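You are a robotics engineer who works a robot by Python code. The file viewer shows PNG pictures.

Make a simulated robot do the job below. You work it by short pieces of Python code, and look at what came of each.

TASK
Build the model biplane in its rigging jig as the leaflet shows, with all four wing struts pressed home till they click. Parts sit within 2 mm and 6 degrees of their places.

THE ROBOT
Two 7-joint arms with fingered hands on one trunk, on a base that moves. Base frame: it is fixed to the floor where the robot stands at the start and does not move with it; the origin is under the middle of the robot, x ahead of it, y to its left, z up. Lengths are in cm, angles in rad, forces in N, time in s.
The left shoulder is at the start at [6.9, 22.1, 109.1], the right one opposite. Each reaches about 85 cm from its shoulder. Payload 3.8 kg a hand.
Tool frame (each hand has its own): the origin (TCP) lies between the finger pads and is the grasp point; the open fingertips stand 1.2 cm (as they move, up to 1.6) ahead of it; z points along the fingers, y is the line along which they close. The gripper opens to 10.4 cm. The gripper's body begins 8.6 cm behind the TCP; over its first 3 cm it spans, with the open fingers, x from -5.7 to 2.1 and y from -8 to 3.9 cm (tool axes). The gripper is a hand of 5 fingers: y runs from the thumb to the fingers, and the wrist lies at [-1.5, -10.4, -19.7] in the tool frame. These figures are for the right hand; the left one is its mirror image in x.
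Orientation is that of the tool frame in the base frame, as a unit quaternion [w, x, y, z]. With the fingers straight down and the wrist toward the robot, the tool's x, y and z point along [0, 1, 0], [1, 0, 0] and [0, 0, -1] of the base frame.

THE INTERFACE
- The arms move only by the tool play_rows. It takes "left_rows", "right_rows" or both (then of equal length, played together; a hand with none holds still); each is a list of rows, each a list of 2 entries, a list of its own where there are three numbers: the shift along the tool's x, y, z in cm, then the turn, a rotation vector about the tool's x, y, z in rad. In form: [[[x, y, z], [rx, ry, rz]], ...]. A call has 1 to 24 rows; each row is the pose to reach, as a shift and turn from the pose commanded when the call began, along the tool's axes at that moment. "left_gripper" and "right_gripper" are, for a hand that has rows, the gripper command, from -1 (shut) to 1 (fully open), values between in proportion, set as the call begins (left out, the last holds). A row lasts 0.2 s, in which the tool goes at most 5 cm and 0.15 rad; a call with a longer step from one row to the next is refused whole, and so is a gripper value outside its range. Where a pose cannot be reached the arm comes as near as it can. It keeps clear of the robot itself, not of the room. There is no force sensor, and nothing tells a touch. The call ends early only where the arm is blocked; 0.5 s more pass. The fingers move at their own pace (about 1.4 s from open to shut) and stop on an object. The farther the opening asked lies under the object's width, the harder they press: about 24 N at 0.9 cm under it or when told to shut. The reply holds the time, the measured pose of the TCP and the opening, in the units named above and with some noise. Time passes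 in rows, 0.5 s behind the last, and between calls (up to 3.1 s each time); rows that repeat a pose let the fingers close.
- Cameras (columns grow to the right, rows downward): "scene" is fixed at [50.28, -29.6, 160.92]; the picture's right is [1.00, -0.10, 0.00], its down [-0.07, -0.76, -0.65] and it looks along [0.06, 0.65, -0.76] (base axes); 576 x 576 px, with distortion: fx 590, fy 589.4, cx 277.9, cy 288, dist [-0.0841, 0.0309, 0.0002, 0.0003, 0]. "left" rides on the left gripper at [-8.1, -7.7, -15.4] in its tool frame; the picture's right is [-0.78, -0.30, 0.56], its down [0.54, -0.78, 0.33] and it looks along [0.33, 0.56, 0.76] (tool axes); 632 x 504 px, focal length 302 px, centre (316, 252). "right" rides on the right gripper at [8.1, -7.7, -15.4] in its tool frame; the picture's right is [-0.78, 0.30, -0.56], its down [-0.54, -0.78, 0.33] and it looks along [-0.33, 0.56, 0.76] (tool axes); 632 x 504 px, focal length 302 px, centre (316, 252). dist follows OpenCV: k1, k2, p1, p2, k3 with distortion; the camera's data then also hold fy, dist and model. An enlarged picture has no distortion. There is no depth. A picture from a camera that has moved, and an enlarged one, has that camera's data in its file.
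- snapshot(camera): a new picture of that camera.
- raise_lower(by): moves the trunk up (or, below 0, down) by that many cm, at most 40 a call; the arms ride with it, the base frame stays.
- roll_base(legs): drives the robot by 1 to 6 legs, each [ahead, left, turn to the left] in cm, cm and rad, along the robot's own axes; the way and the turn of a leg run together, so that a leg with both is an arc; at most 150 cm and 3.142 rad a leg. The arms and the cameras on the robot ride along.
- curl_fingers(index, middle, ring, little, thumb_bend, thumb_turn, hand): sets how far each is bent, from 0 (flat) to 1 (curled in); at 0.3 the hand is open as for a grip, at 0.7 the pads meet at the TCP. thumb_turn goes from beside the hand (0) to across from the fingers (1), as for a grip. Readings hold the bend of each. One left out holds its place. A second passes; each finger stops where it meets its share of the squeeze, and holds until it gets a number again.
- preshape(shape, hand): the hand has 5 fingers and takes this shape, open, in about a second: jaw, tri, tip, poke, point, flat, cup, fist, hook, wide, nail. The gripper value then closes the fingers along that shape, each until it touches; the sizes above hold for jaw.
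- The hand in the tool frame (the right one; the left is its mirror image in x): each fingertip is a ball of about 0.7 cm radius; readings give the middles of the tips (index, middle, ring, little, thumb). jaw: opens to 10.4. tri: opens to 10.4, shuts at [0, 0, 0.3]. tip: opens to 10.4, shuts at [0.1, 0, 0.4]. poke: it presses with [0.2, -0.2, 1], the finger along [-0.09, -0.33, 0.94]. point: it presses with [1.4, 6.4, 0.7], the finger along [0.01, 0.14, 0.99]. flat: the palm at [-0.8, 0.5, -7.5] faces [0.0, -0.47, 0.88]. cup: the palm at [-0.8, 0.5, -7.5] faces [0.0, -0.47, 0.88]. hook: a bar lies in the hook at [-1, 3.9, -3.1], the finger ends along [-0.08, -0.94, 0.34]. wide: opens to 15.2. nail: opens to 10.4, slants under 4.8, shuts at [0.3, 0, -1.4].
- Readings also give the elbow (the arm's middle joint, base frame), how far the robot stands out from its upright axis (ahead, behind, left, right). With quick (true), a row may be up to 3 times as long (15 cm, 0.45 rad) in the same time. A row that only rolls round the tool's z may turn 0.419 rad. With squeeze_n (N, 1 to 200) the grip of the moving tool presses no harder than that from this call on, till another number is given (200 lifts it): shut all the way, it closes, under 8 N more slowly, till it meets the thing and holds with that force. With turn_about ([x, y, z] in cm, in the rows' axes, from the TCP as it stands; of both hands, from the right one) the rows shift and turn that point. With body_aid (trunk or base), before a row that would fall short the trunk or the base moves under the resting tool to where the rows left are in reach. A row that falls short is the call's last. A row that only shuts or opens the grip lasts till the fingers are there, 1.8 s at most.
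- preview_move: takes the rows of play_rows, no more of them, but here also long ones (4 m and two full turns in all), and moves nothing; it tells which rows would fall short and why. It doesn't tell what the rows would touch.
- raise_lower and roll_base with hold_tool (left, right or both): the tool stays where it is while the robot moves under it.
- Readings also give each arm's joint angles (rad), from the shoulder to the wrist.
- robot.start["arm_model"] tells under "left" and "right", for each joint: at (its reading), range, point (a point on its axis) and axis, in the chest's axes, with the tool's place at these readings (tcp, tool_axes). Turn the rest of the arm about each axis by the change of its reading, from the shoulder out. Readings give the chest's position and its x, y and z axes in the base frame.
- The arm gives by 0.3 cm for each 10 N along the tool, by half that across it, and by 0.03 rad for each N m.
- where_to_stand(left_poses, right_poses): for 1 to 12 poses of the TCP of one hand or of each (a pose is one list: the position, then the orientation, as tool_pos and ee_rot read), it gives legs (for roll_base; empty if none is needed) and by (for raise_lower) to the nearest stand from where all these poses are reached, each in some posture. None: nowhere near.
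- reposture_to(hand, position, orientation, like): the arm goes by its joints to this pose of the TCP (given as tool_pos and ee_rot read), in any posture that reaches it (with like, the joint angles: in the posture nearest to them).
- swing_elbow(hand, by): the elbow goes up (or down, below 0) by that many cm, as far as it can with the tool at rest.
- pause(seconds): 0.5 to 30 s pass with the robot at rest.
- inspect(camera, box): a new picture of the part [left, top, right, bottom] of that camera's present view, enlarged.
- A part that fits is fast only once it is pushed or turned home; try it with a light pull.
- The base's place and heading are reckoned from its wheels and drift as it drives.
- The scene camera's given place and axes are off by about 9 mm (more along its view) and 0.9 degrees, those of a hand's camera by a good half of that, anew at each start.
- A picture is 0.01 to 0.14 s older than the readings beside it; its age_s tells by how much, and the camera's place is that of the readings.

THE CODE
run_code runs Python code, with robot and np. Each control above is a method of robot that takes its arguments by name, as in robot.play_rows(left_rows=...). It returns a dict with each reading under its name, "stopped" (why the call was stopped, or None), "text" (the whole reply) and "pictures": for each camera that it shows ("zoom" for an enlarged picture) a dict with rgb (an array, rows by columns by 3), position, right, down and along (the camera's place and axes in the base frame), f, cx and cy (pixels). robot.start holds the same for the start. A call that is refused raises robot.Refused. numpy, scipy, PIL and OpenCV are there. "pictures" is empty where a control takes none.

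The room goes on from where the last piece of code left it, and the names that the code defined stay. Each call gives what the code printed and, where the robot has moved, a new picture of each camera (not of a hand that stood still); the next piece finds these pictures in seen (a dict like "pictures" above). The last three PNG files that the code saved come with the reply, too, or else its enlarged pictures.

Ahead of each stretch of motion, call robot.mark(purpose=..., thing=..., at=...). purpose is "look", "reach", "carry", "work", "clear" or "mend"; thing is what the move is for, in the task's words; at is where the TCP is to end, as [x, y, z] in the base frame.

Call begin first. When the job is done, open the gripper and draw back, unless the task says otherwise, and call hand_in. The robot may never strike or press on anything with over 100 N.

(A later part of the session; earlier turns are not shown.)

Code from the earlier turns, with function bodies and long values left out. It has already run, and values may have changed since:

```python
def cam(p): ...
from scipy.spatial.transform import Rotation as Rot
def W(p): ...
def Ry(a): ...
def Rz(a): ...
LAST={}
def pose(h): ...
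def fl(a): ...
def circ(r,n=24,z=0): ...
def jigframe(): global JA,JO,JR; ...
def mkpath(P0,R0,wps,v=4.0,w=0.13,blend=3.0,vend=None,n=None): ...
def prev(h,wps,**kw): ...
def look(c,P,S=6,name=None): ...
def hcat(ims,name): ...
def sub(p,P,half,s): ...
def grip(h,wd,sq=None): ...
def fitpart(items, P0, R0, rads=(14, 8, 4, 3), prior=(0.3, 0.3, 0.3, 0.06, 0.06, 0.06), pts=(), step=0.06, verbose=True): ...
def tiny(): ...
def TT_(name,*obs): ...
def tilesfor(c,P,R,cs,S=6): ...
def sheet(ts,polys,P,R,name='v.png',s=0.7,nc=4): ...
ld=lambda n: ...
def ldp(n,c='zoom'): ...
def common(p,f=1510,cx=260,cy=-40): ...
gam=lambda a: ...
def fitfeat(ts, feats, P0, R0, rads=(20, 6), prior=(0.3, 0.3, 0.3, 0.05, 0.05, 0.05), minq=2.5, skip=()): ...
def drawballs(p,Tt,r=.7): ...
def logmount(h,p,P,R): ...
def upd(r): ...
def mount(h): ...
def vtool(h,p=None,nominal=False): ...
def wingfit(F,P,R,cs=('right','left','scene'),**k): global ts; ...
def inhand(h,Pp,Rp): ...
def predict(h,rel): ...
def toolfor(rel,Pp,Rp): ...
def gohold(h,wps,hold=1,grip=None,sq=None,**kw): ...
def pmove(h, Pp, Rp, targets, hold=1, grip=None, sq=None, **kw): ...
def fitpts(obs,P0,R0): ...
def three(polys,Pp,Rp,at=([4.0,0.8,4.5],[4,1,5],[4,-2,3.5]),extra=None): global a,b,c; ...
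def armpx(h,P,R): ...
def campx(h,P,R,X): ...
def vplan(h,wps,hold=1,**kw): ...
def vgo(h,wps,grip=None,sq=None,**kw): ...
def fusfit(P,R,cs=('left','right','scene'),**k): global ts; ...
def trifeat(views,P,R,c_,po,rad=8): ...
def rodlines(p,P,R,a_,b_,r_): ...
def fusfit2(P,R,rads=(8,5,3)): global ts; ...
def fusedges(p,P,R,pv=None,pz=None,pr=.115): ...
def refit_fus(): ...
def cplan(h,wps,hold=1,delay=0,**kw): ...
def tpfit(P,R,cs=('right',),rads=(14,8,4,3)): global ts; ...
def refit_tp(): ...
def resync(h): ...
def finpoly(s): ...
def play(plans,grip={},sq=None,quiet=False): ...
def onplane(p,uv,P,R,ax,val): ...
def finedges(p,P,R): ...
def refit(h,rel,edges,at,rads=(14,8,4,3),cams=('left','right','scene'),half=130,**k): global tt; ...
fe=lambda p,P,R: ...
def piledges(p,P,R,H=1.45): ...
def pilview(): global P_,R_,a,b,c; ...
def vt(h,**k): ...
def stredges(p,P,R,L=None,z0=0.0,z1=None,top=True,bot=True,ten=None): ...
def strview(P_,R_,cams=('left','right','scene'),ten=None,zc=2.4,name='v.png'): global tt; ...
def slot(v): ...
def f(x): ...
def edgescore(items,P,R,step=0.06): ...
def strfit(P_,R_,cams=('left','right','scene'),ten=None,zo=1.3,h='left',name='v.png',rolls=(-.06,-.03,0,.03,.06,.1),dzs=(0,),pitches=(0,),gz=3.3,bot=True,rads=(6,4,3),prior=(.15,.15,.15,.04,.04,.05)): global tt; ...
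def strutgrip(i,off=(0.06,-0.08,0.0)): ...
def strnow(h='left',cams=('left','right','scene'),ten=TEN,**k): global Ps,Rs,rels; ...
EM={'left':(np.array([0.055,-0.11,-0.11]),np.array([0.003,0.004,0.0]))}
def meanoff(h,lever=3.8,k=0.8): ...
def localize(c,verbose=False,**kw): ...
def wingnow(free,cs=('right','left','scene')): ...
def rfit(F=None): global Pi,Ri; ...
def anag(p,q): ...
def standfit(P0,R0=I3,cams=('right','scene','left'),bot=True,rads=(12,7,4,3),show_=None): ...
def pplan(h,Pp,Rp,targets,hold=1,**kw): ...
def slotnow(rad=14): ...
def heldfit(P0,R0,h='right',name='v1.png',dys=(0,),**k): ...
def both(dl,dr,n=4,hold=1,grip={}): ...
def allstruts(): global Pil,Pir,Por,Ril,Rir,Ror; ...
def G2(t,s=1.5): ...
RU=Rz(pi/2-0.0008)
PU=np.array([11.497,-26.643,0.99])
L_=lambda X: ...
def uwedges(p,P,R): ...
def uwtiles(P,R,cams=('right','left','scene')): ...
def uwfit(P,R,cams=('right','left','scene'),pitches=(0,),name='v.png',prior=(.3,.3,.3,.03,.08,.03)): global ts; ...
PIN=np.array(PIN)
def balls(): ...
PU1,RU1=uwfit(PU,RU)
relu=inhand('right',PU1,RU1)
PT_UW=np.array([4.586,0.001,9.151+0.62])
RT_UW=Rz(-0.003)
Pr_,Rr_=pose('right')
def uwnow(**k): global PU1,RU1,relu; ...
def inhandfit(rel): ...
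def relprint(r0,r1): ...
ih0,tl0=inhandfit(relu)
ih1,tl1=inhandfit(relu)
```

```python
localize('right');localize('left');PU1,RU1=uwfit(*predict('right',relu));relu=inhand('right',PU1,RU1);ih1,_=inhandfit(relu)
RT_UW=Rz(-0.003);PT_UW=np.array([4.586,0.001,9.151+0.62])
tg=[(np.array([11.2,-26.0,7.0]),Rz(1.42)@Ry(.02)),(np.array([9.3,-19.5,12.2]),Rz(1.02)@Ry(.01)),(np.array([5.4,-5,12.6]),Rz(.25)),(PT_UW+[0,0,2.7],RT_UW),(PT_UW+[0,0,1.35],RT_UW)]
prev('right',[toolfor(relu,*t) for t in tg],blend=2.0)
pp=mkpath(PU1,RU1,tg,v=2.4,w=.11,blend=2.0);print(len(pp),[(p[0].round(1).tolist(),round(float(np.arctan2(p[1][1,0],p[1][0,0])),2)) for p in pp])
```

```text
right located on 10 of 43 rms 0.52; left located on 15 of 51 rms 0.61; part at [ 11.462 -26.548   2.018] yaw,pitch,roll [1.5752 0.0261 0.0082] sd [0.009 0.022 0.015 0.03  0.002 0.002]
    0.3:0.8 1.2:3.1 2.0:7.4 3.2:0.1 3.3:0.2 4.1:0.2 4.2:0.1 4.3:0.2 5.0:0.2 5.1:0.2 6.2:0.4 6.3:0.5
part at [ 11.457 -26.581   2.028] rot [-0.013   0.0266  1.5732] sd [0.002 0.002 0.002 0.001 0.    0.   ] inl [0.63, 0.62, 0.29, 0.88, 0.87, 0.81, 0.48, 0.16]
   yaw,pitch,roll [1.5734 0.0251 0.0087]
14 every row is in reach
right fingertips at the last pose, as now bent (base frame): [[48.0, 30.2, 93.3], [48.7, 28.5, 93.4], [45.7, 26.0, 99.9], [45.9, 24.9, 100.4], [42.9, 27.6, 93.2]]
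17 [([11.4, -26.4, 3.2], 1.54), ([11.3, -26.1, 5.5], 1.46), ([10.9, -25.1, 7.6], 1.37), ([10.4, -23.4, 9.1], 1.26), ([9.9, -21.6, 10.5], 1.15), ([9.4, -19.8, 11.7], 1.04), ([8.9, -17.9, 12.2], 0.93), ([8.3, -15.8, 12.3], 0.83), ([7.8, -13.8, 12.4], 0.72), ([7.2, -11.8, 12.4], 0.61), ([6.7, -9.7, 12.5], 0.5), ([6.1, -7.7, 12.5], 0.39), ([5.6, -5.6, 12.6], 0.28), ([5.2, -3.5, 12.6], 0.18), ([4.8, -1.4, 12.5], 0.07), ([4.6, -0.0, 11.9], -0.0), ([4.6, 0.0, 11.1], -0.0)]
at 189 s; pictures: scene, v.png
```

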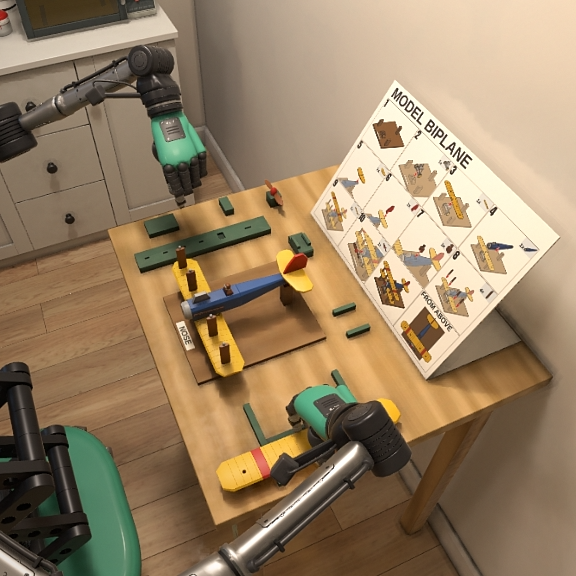

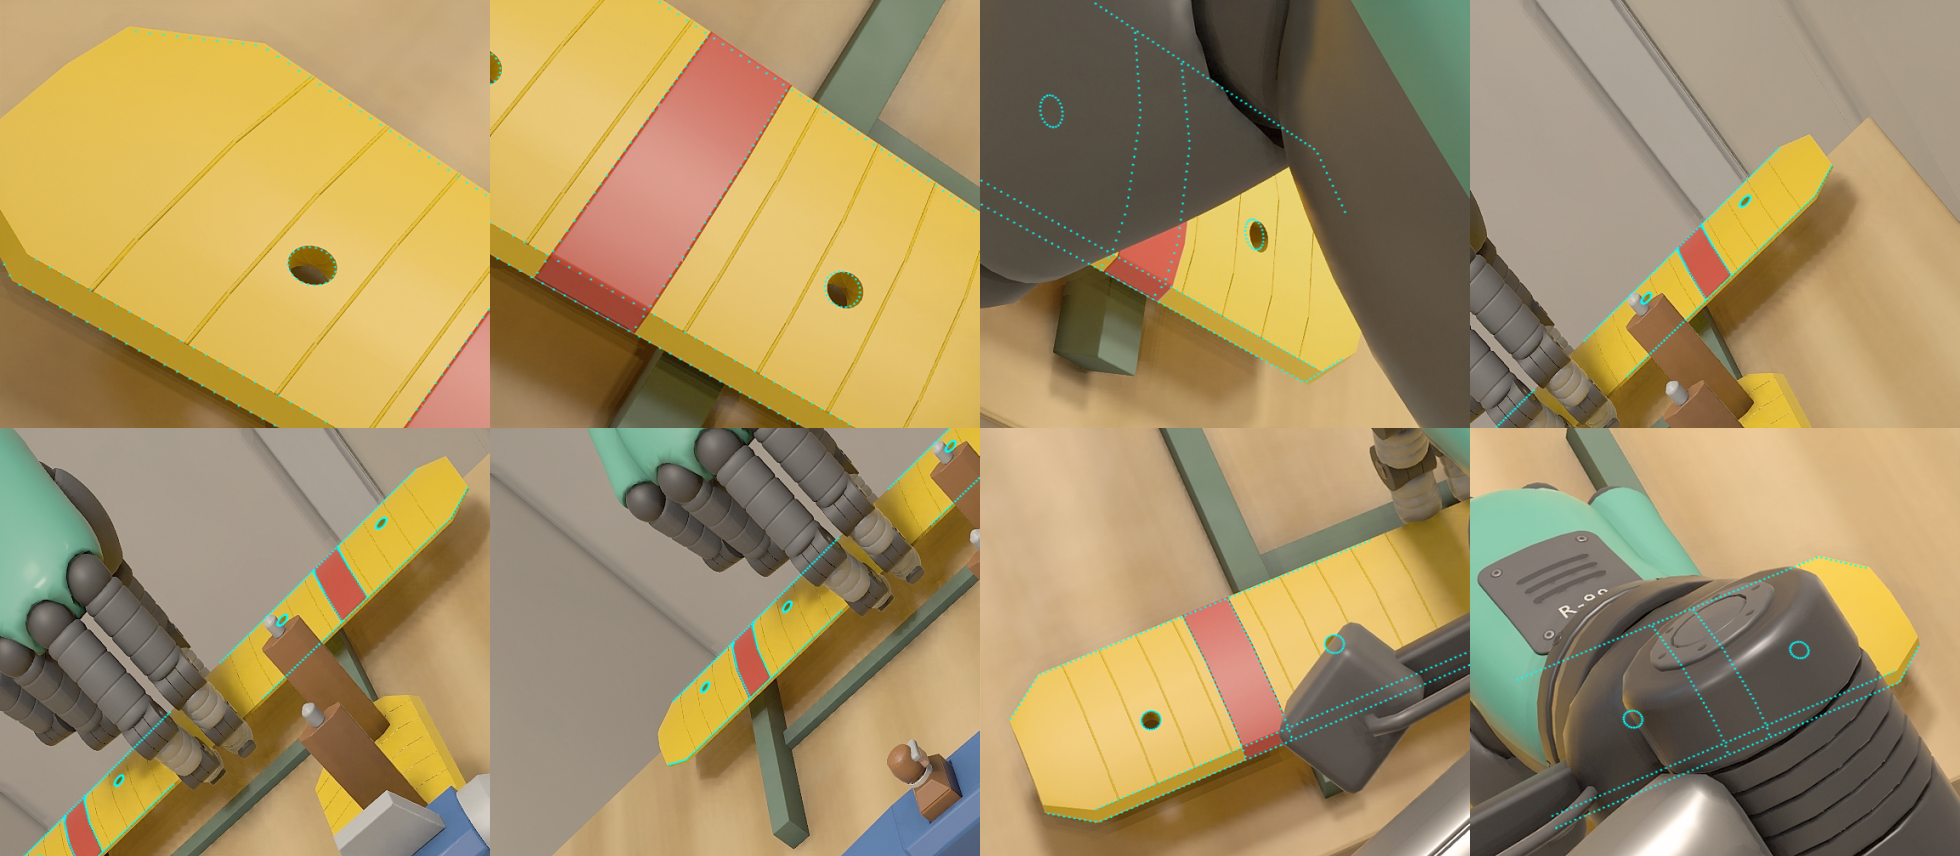

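```python
pmove('right',PU1,RU1,tg,v=2.2,w=.10,blend=2.0,hold=1)
EM['right']=(np.array([0.02,0.03,-0.12]),np.zeros(3))
uwnow(pitches=(0,.03,-.03))
ih2,_=inhandfit(relu);relprint(ih1,ih2)
def holes():
    H_=np.array([PU1+RU1@[0,y,-.62] for y in (10.48,4.99,-4.99,-10.48)]);print('   holes - pins (du,dv, height over shoulder)',(H_-PIN).round(3).tolist());return H_-PIN
holes()
```

```text
right J [ 5.128  0.05  10.873] yaw -0.0025 z [ 0.0322 -0.0138 -0.9994] w 4.27 q [1.712, 0.588, -1.384, 2.117, 0.918, -1.682, 1.438] t 193.7
   rows 20 meas-cmd [-0.048  0.077 -0.116] [-0.0012 -0.0045  0.0027]
left located on 14 of 51 rms 0.59; right located on 12 of 43 rms 0.84;    vision TCP [ 5.2   -0.094 10.823] z [ 0.0318 -0.0126 -0.9994] tips [[7.88, 0.74, 10.5], [7.91, -0.86, 10.62], [2.22, -0.13, 10.46]]
   vision-cmd [ 0.024 -0.068 -0.165] [-0.0001 -0.0041  0.0029]
part at [ 4.671 -0.055 11.049] yaw,pitch,roll [-0.0059 -0.0035 -0.004 ] sd [0.006 0.007 0.009 0.001 0.03  0.001]
    0.3:0.3 1.2:0.3 2.0:0.7 3.2:0.1 3.3:0.4 4.2:0.1 4.3:0.2 5.0:0.5 5.1:0.5 6.3:5.2 7.0:0.2 7.1:0.2
part at [ 4.668 -0.039 11.061] rot [-0.0035 -0.0067 -0.0055] sd [0.002 0.002 0.003 0.    0.001 0.   ] inl [0.9, 0.84, 0.37, 0.84, 0.85, 0.6, 0.27, 0.89]
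   yaw,pitch,roll [-0.0055 -0.0067 -0.0035]
   in-hand shift (wing axes) [-0.04   0.     0.123] [-0.0003 -0.0032 -0.0003] t 193.7
   balls in wing frame [[3.21, 0.8, -0.58], [3.24, -0.81, -0.47], [-2.45, -0.1, -0.59]]  over the edges (TE mid, TE mid, nose) [-0.03  0.09 -0.15]
in-hand change [-0.002 -0.     0.02 ] [ 0.0007  0.0122 -0.0001]  z at LE, TE index, TE middle [0.043, -0.013, -0.014]
   holes - pins (du,dv, height over shoulder) [[0.109, -0.048, 1.24], [0.1, -0.04, 1.267], [0.085, -0.035, 1.308], [0.051, -0.047, 1.343]]
at 194 s; pictures: scene, right, v.png
```

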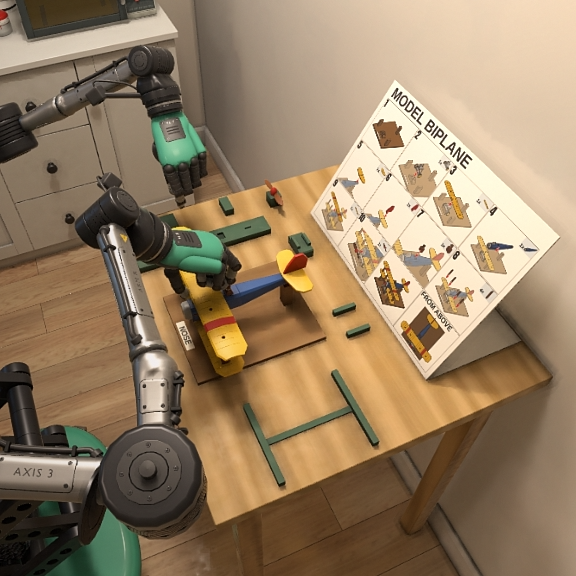

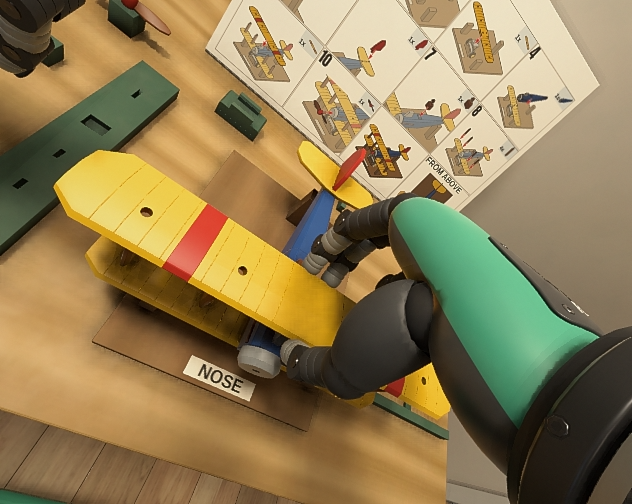

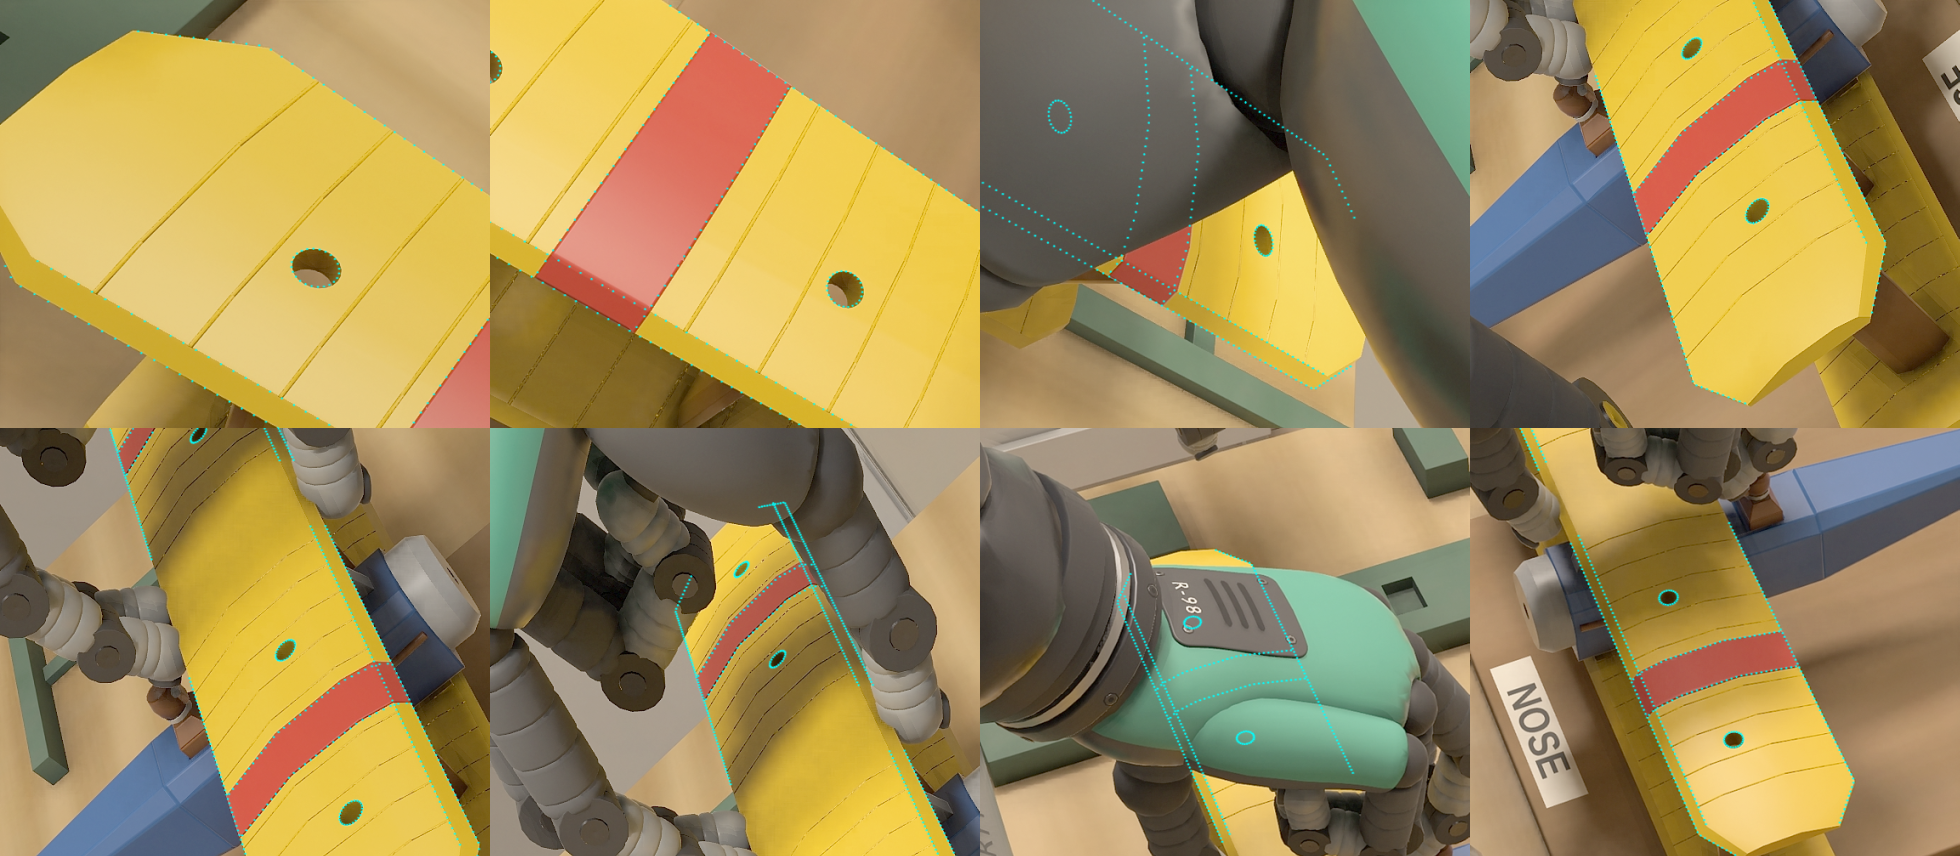

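```python
Pr_,Rr_=pose('right');d=np.array([-.086,.043,-.56])
play({'right':((Pr_,Rr_),[(Pr_+JR@(d*np.array(f)),Rr_) for f in ([.8,.8,.4],[1,1,.8],[1,1,1],[1,1,1])])})
uwnow(pitches=(0,.01));e=holes()
```

```text
right J [ 5.179  0.044 10.413] yaw -0.0013 z [ 0.0321 -0.0138 -0.9994] w 4.27 q [1.703, 0.59, -1.391, 2.119, 0.906, -1.677, 1.442] t 194.7
   rows 4 meas-cmd [ 0.091  0.027 -0.016] [-0.0012 -0.0044  0.0039]
left located on 15 of 51 rms 0.63; right located on 13 of 43 rms 0.67;    vision TCP [ 5.126 -0.093 10.297] z [ 0.0315 -0.0136 -0.9994] tips [[7.81, 0.75, 9.97], [7.83, -0.86, 10.09], [2.15, -0.13, 9.93]]
   vision-cmd [ 0.037 -0.11  -0.131] [-0.001  -0.0038  0.0035]
part at [ 4.598 -0.056 10.515] yaw,pitch,roll [-0.0051 -0.0064 -0.004 ] sd [0.006 0.007 0.009 0.001 0.03  0.001]
    0.3:0.4 1.2:0.3 2.0:0.1 3.2:0.0 3.3:0.2 4.2:0.1 4.3:0.2 5.0:0.1 5.1:0.1 7.0:0.4 7.1:0.2
part at [ 4.594 -0.038 10.53 ] rot [-0.0036 -0.0054 -0.0048] sd [0.001 0.002 0.003 0.    0.001 0.   ] inl [0.89, 0.82, 0.39, 0.82, 0.87, 0.62, 0.27, 0.89]
   yaw,pitch,roll [-0.0048 -0.0054 -0.0035]
   in-hand shift (wing axes) [ 0.    -0.001 -0.005] [0.0009 0.001  0.0001] t 194.7
   balls in wing frame [[3.21, 0.8, -0.57], [3.24, -0.81, -0.46], [-2.45, -0.1, -0.58]]  over the edges (TE mid, TE mid, nose) [-0.02  0.1  -0.14]
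   holes - pins (du,dv, height over shoulder) [[0.026, -0.047, 0.709], [0.021, -0.039, 0.737], [0.013, -0.034, 0.778], [-0.017, -0.046, 0.812]]
at 195 s; pictures: scene, right, v.png
```

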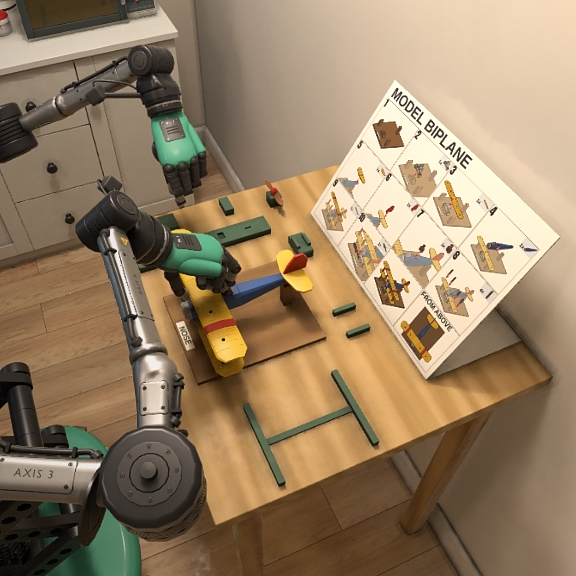

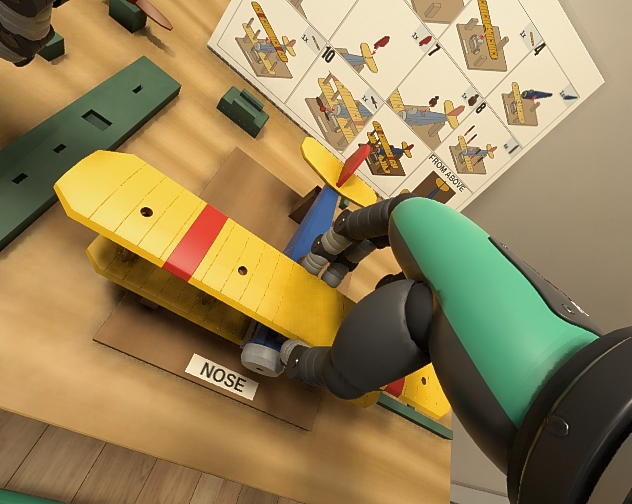

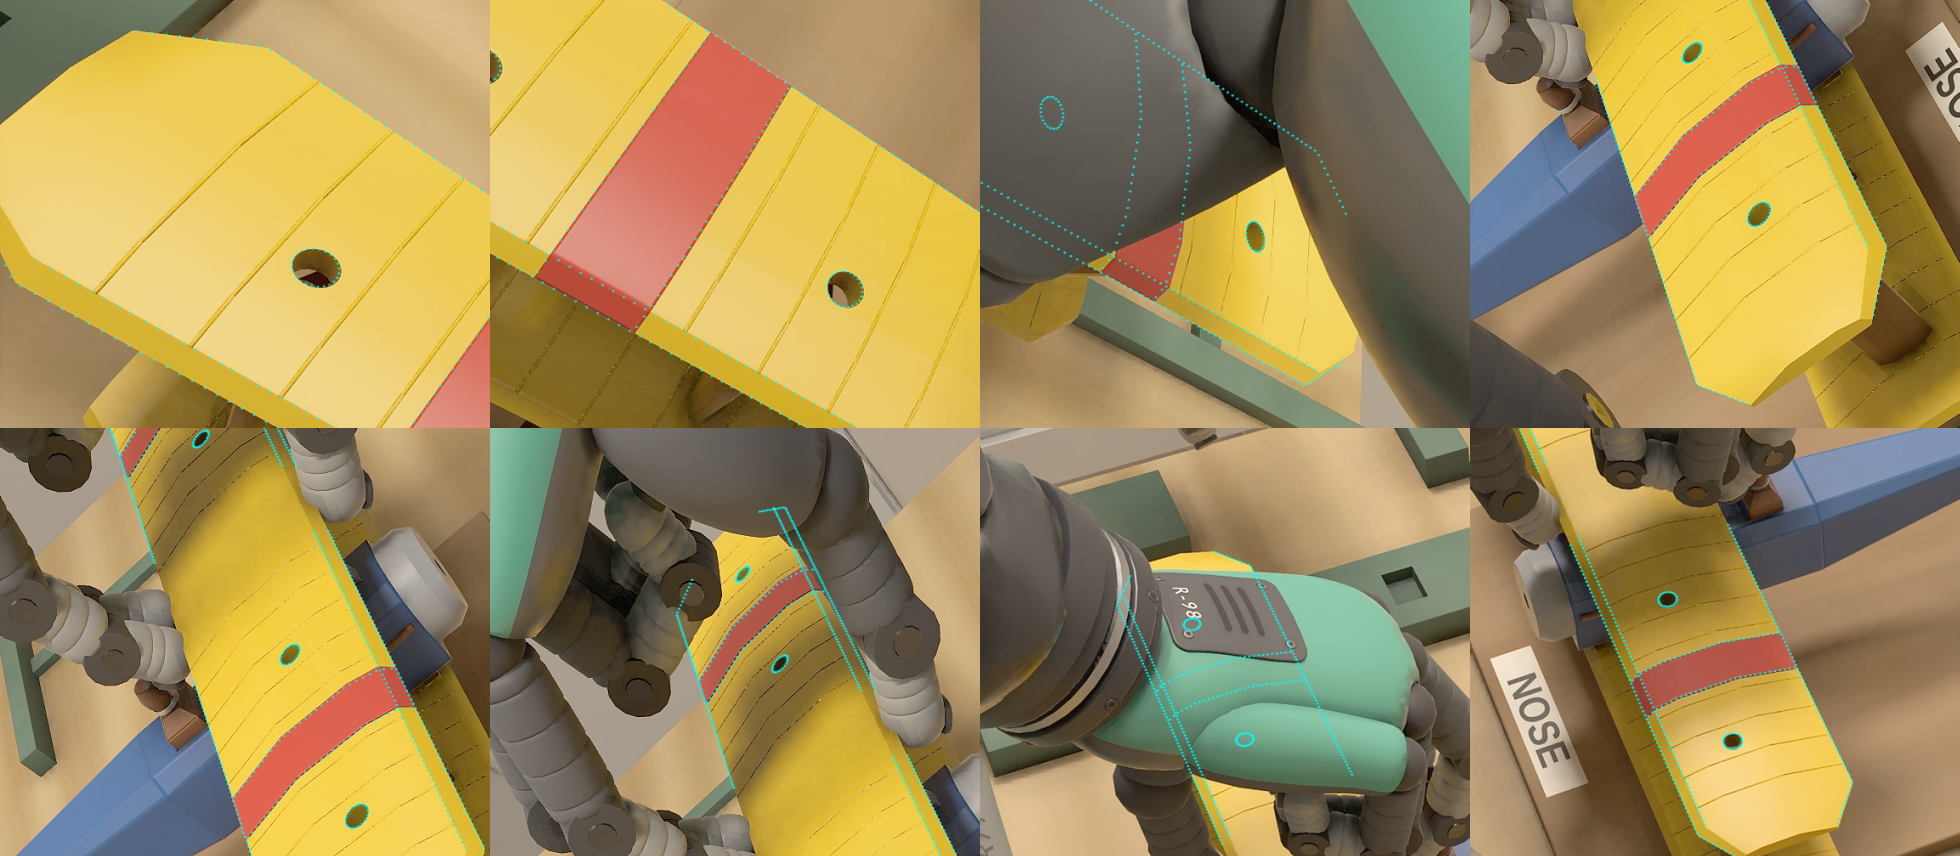

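```python
Pr_,Rr_=pose('right');d=np.array([-.01,.045,-.45])
play({'right':((Pr_,Rr_),[(Pr_+JR@(d*np.array(f)),Rr_) for f in ([1,1,.15],[1,1,.45],[1,1,.8],[1,1,1],[1,1,1])])})
uwnow(pitches=(0,.02));e=holes()
```

```text
right J [5.068 0.123 9.683] yaw -0.0013 z [ 0.0321 -0.0138 -0.9994] w 4.27 q [1.693, 0.59, -1.4, 2.122, 0.892, -1.672, 1.447] t 195.9
   rows 5 meas-cmd [-0.008  0.06  -0.296] [-0.0012 -0.0044  0.0039]
left located on 15 of 51 rms 0.67; right located on 11 of 43 rms 0.69;    vision TCP [ 5.103 -0.032  9.76 ] z [ 0.0315 -0.0111 -0.9994] tips [[7.79, 0.81, 9.43], [7.81, -0.8, 9.55], [2.12, -0.07, 9.4]]
   vision-cmd [ 0.027 -0.095 -0.219] [ 0.0014 -0.0037  0.0043]
part at [ 4.572  0.013 10.   ] yaw,pitch,roll [-0.0049 -0.0054 -0.0043] sd [0.007 0.008 0.01  0.001 0.03  0.001]
    0.3:0.7 1.2:0.9 2.0:2.0 3.2:0.0 3.3:0.3 4.2:0.0 4.3:0.4 5.0:0.3 5.1:0.2 6.3:0.9 7.0:0.8 7.1:1.1
part at [ 4.565  0.024 10.016] rot [-0.0039 -0.0071 -0.0047] sd [0.002 0.002 0.004 0.    0.001 0.   ] inl [0.87, 0.85, 0.32, 0.83, 0.86, 0.67, 0.28, 0.92]
   yaw,pitch,roll [-0.0047 -0.0071 -0.0039]
   in-hand shift (wing axes) [-0.007  0.002  0.022] [-0.0028 -0.0018 -0.0007] t 195.9
   balls in wing frame [[3.21, 0.8, -0.6], [3.25, -0.8, -0.49], [-2.45, -0.11, -0.6]]  over the edges (TE mid, TE mid, nose) [-0.05  0.07 -0.16]
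   holes - pins (du,dv, height over shoulder) [[-0.003, 0.014, 0.191], [-0.007, 0.022, 0.22], [-0.014, 0.027, 0.265], [-0.044, 0.015, 0.301]]
at 196 s; pictures: scene, right, v.png
```

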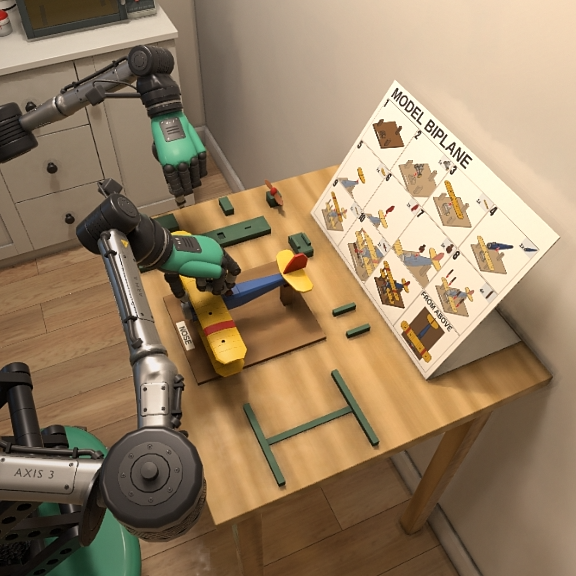

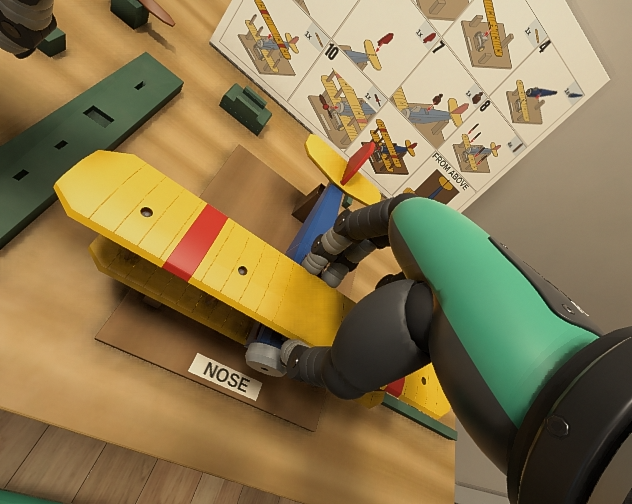

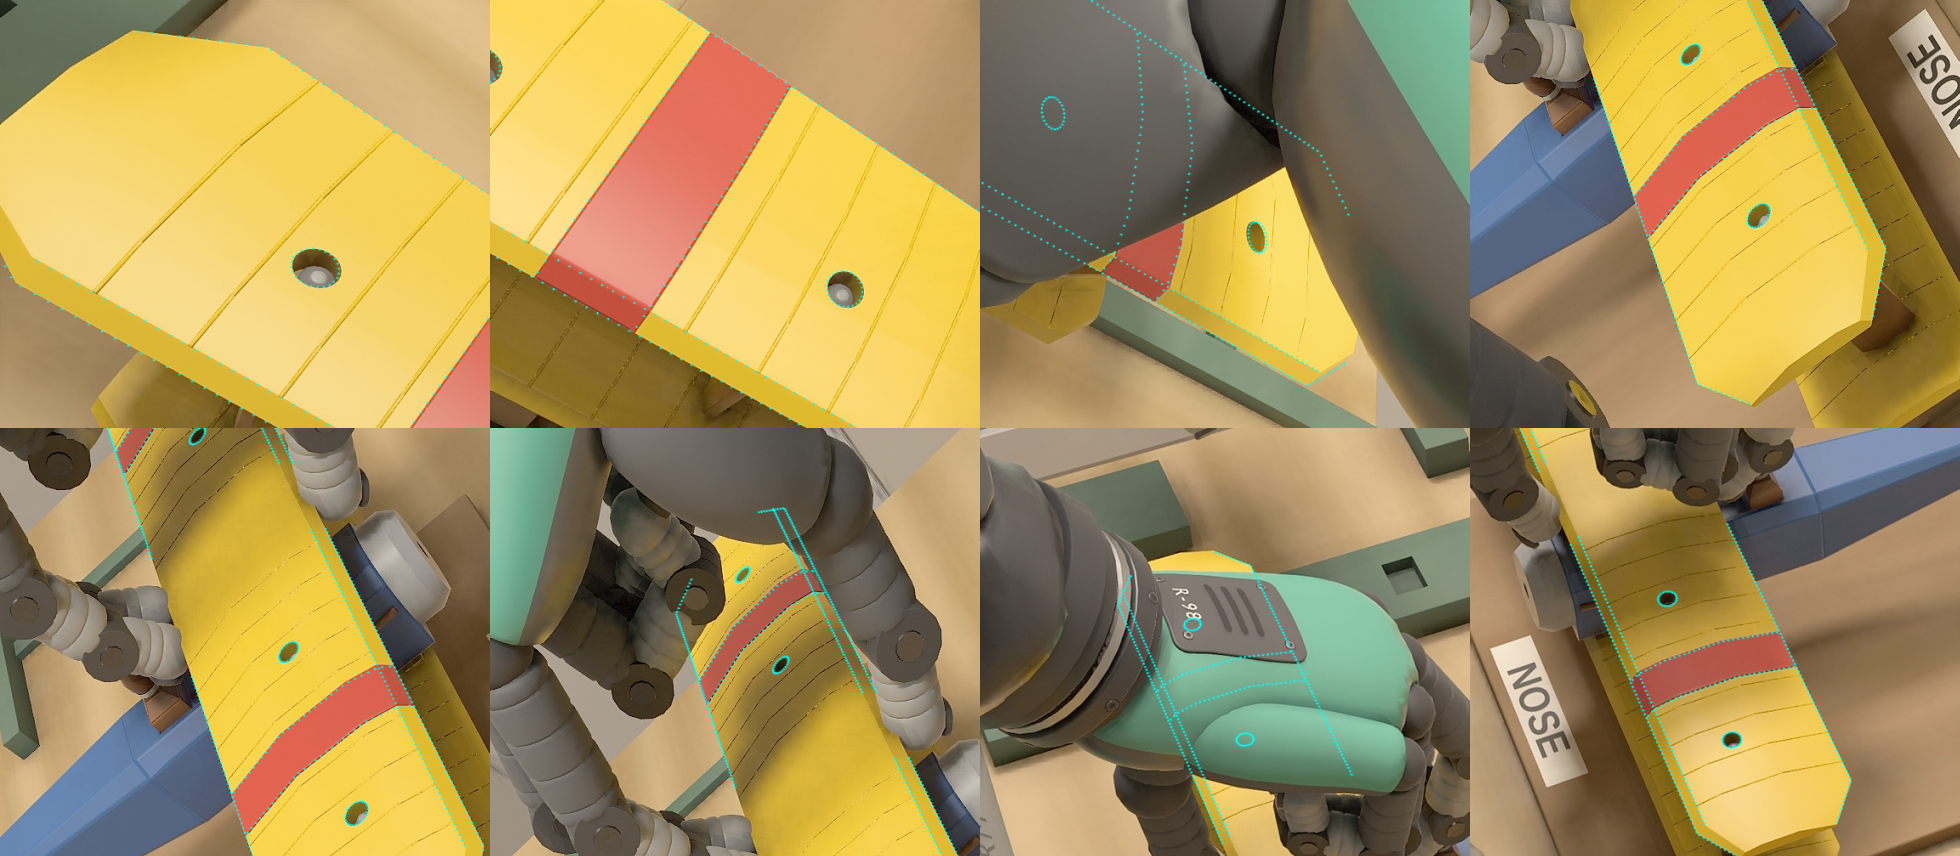

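```python
robot.mark(purpose='clear',thing='upper wing',at=fl(LAST['right_tool_pos']))
grip('right',4.95)
localize('left');vt('right')
PU1,RU1=uwfit(np.array([4.58,0.01,9.78]),Rz(-0.004),pitches=(0,.02));e=holes();balls()
t_=look('left',[9,0,8.8],S=6);t2_=look('scene',[9,0,8.8],S=6);hcat([G2(t_),G2(t2_)],'v1.png')
```

```text
right J [5.084 0.107 9.713] yaw -0.0013 z [ 0.0321 -0.0138 -0.9994] w 4.9 q [1.693, 0.59, -1.4, 2.122, 0.894, -1.672, 1.447] t 197.2
   tips [[0.91, 3.08, 0.41], [-0.78, 3.11, 0.38], [-0.01, -3.27, 0.22]]
left located on 14 of 51 rms 0.61; right located on 13 of 43 rms 0.72;    vision TCP [ 5.11  -0.024  9.766] z [ 0.0313 -0.0133 -0.9994] tips [[8.2, 0.88, 9.44], [8.23, -0.81, 9.49], [1.85, -0.03, 9.44]]
   vision-cmd [ 0.034 -0.087 -0.213] [-0.0007 -0.0036  0.0039]
part at [ 4.602 -0.001  9.759] yaw,pitch,roll [-0.0018 -0.      0.0005] sd [0.006 0.007 0.009 0.001 0.03  0.001]
    0.3:0.3 1.2:0.1 2.0:0.0 3.2:0.0 3.3:0.2 4.2:0.0 4.3:0.2 5.0:0.3 5.1:0.3 7.0:0.7 7.1:0.4
part at [4.599 0.019 9.775] rot [ 0.001  -0.0072 -0.0014] sd [0.002 0.002 0.003 0.    0.001 0.   ] inl [0.89, 0.82, 0.34, 0.87, 0.89, 0.71, 0.28, 0.87]
   yaw,pitch,roll [-0.0014 -0.0072  0.001 ]
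   holes - pins (du,dv, height over shoulder) [[-0.003, 0.013, 0.001], [0.011, 0.021, 0.004], [0.037, 0.025, -0.0], [0.026, 0.013, 0.01]]
   balls in wing frame [[3.6, 0.86, -0.36], [3.63, -0.83, -0.31], [-2.75, -0.06, -0.31]]  over the edges (TE mid, TE mid, nose) [0.19 0.25 0.13]
at 197 s; pictures: scene, right, v.png, v1.png
```

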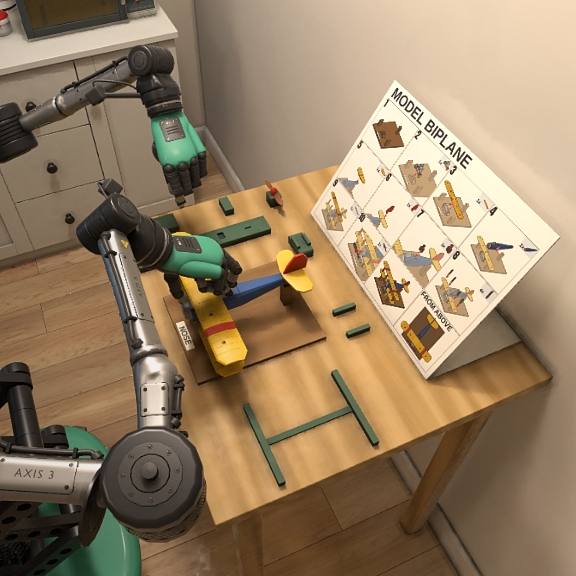

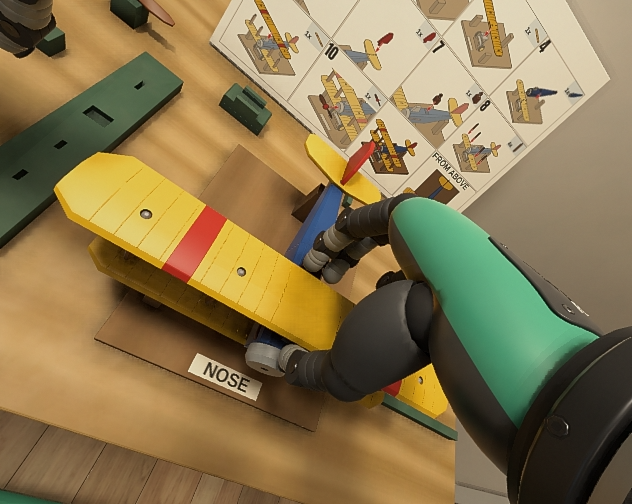

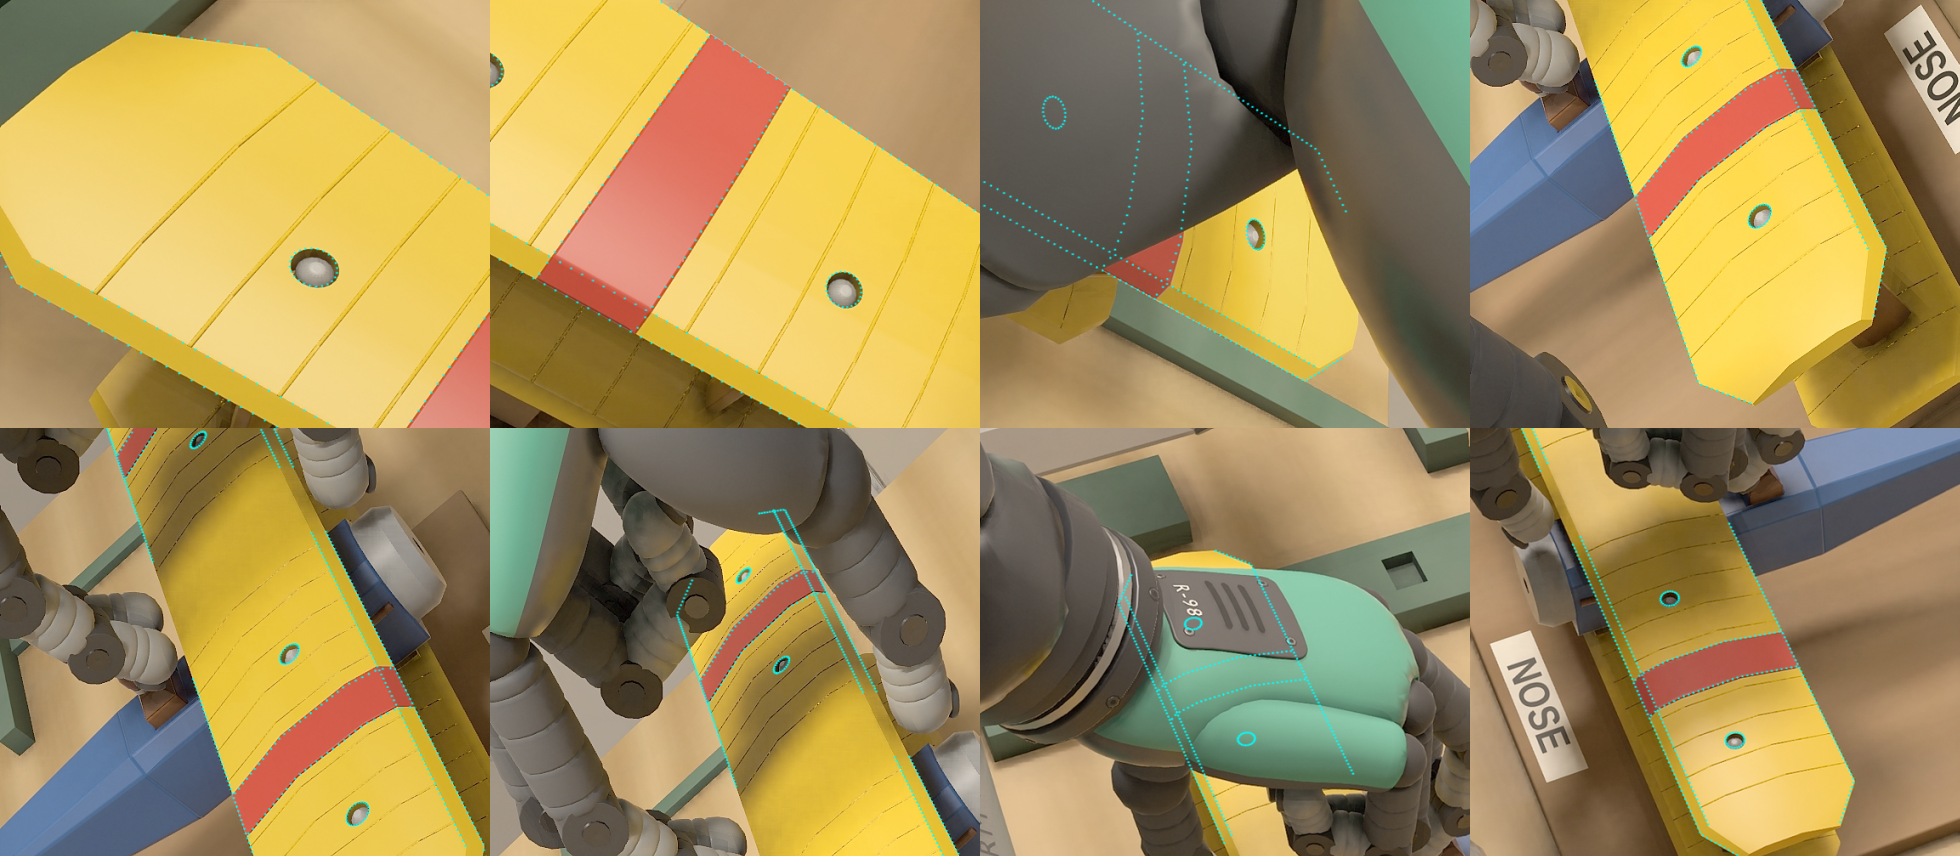

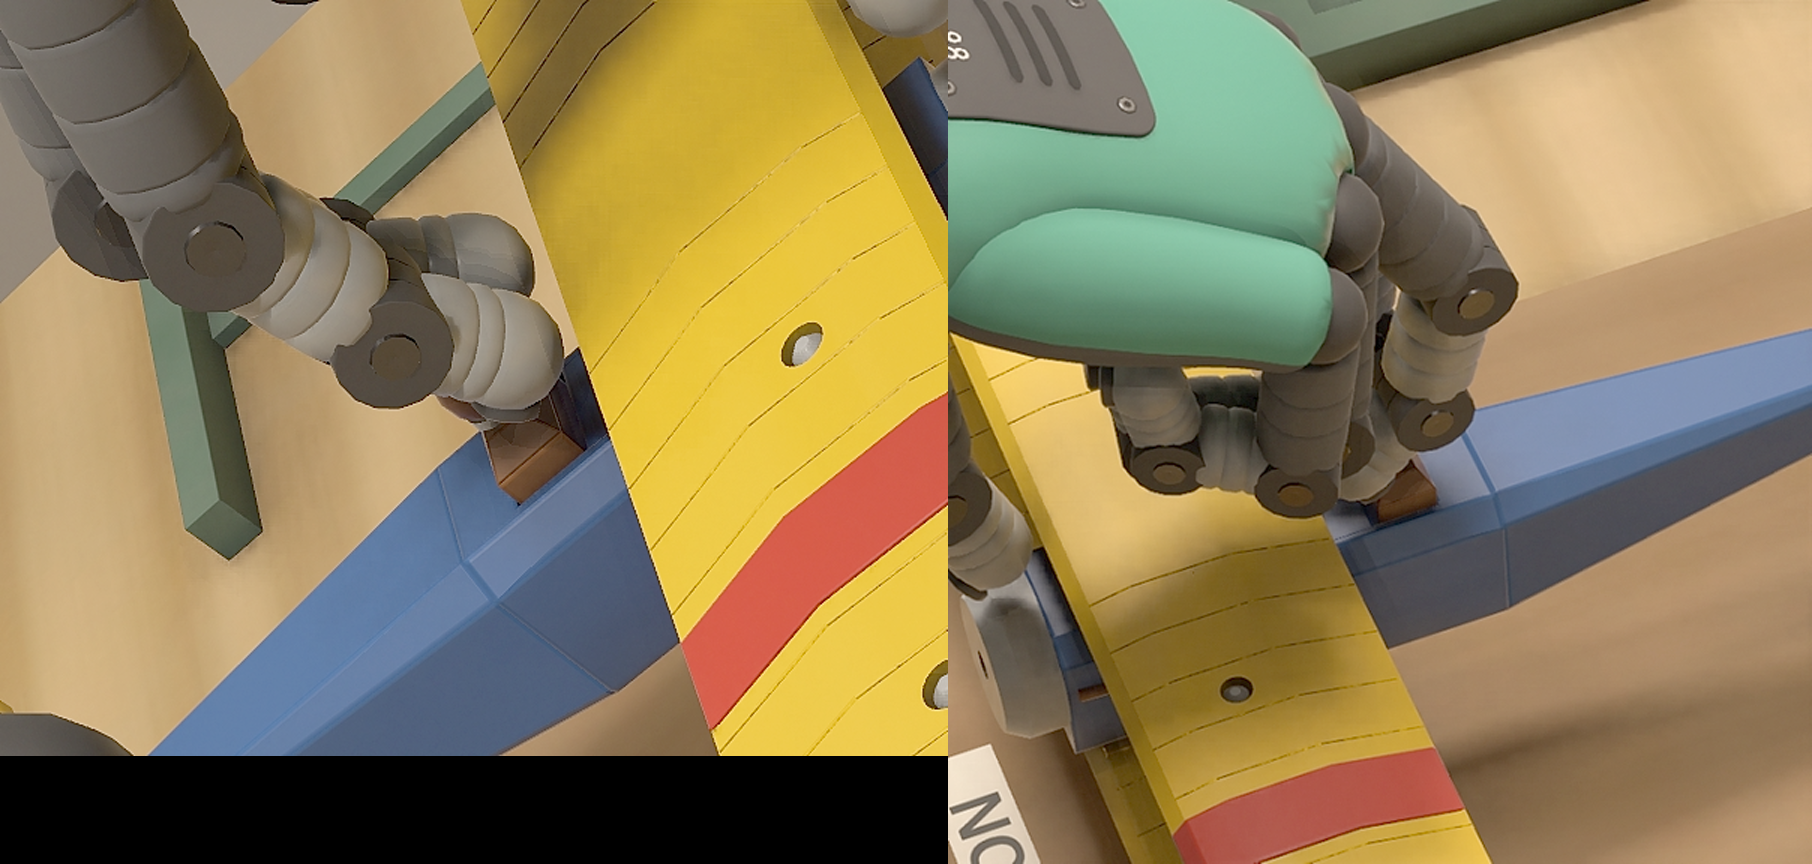

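```python
def zz(c,box): return cam(robot.inspect(camera=c,box=box)['pictures']['zoom'])
l1=zz('right',[310,60,415,144]);l2=zz('right',[345,110,450,194]);l3=zz('right',[385,150,490,234])
hcat([l1,l2,l3],'v1.png')
PP=np.array([27.9,24.95,2.2])
p_l=look('left',PP,S=6);p_s=look('scene',PP,S=6);p_r=look('right',PP,S=6)
hcat([G2(p_l,1.3),sub({**p_s,'rgb':gam(p_s['rgb'])},PP,130,3)],'v2.png')
NH=np.array([1.36,0,6.23]);n_r=look('right',NH,S=6);n_l=look('left',NH,S=6);n_s=look('scene',NH,S=6)
hcat([sub({**t,'rgb':gam(t['rgb'])},NH,*s_) for t,s_ in ((n_r,(160,2)),(n_l,(107,3)),(n_s,(80,4)))],'v3.png')
```

```text
at 197 s; pictures: v1.png, v2.png, v3.png
```

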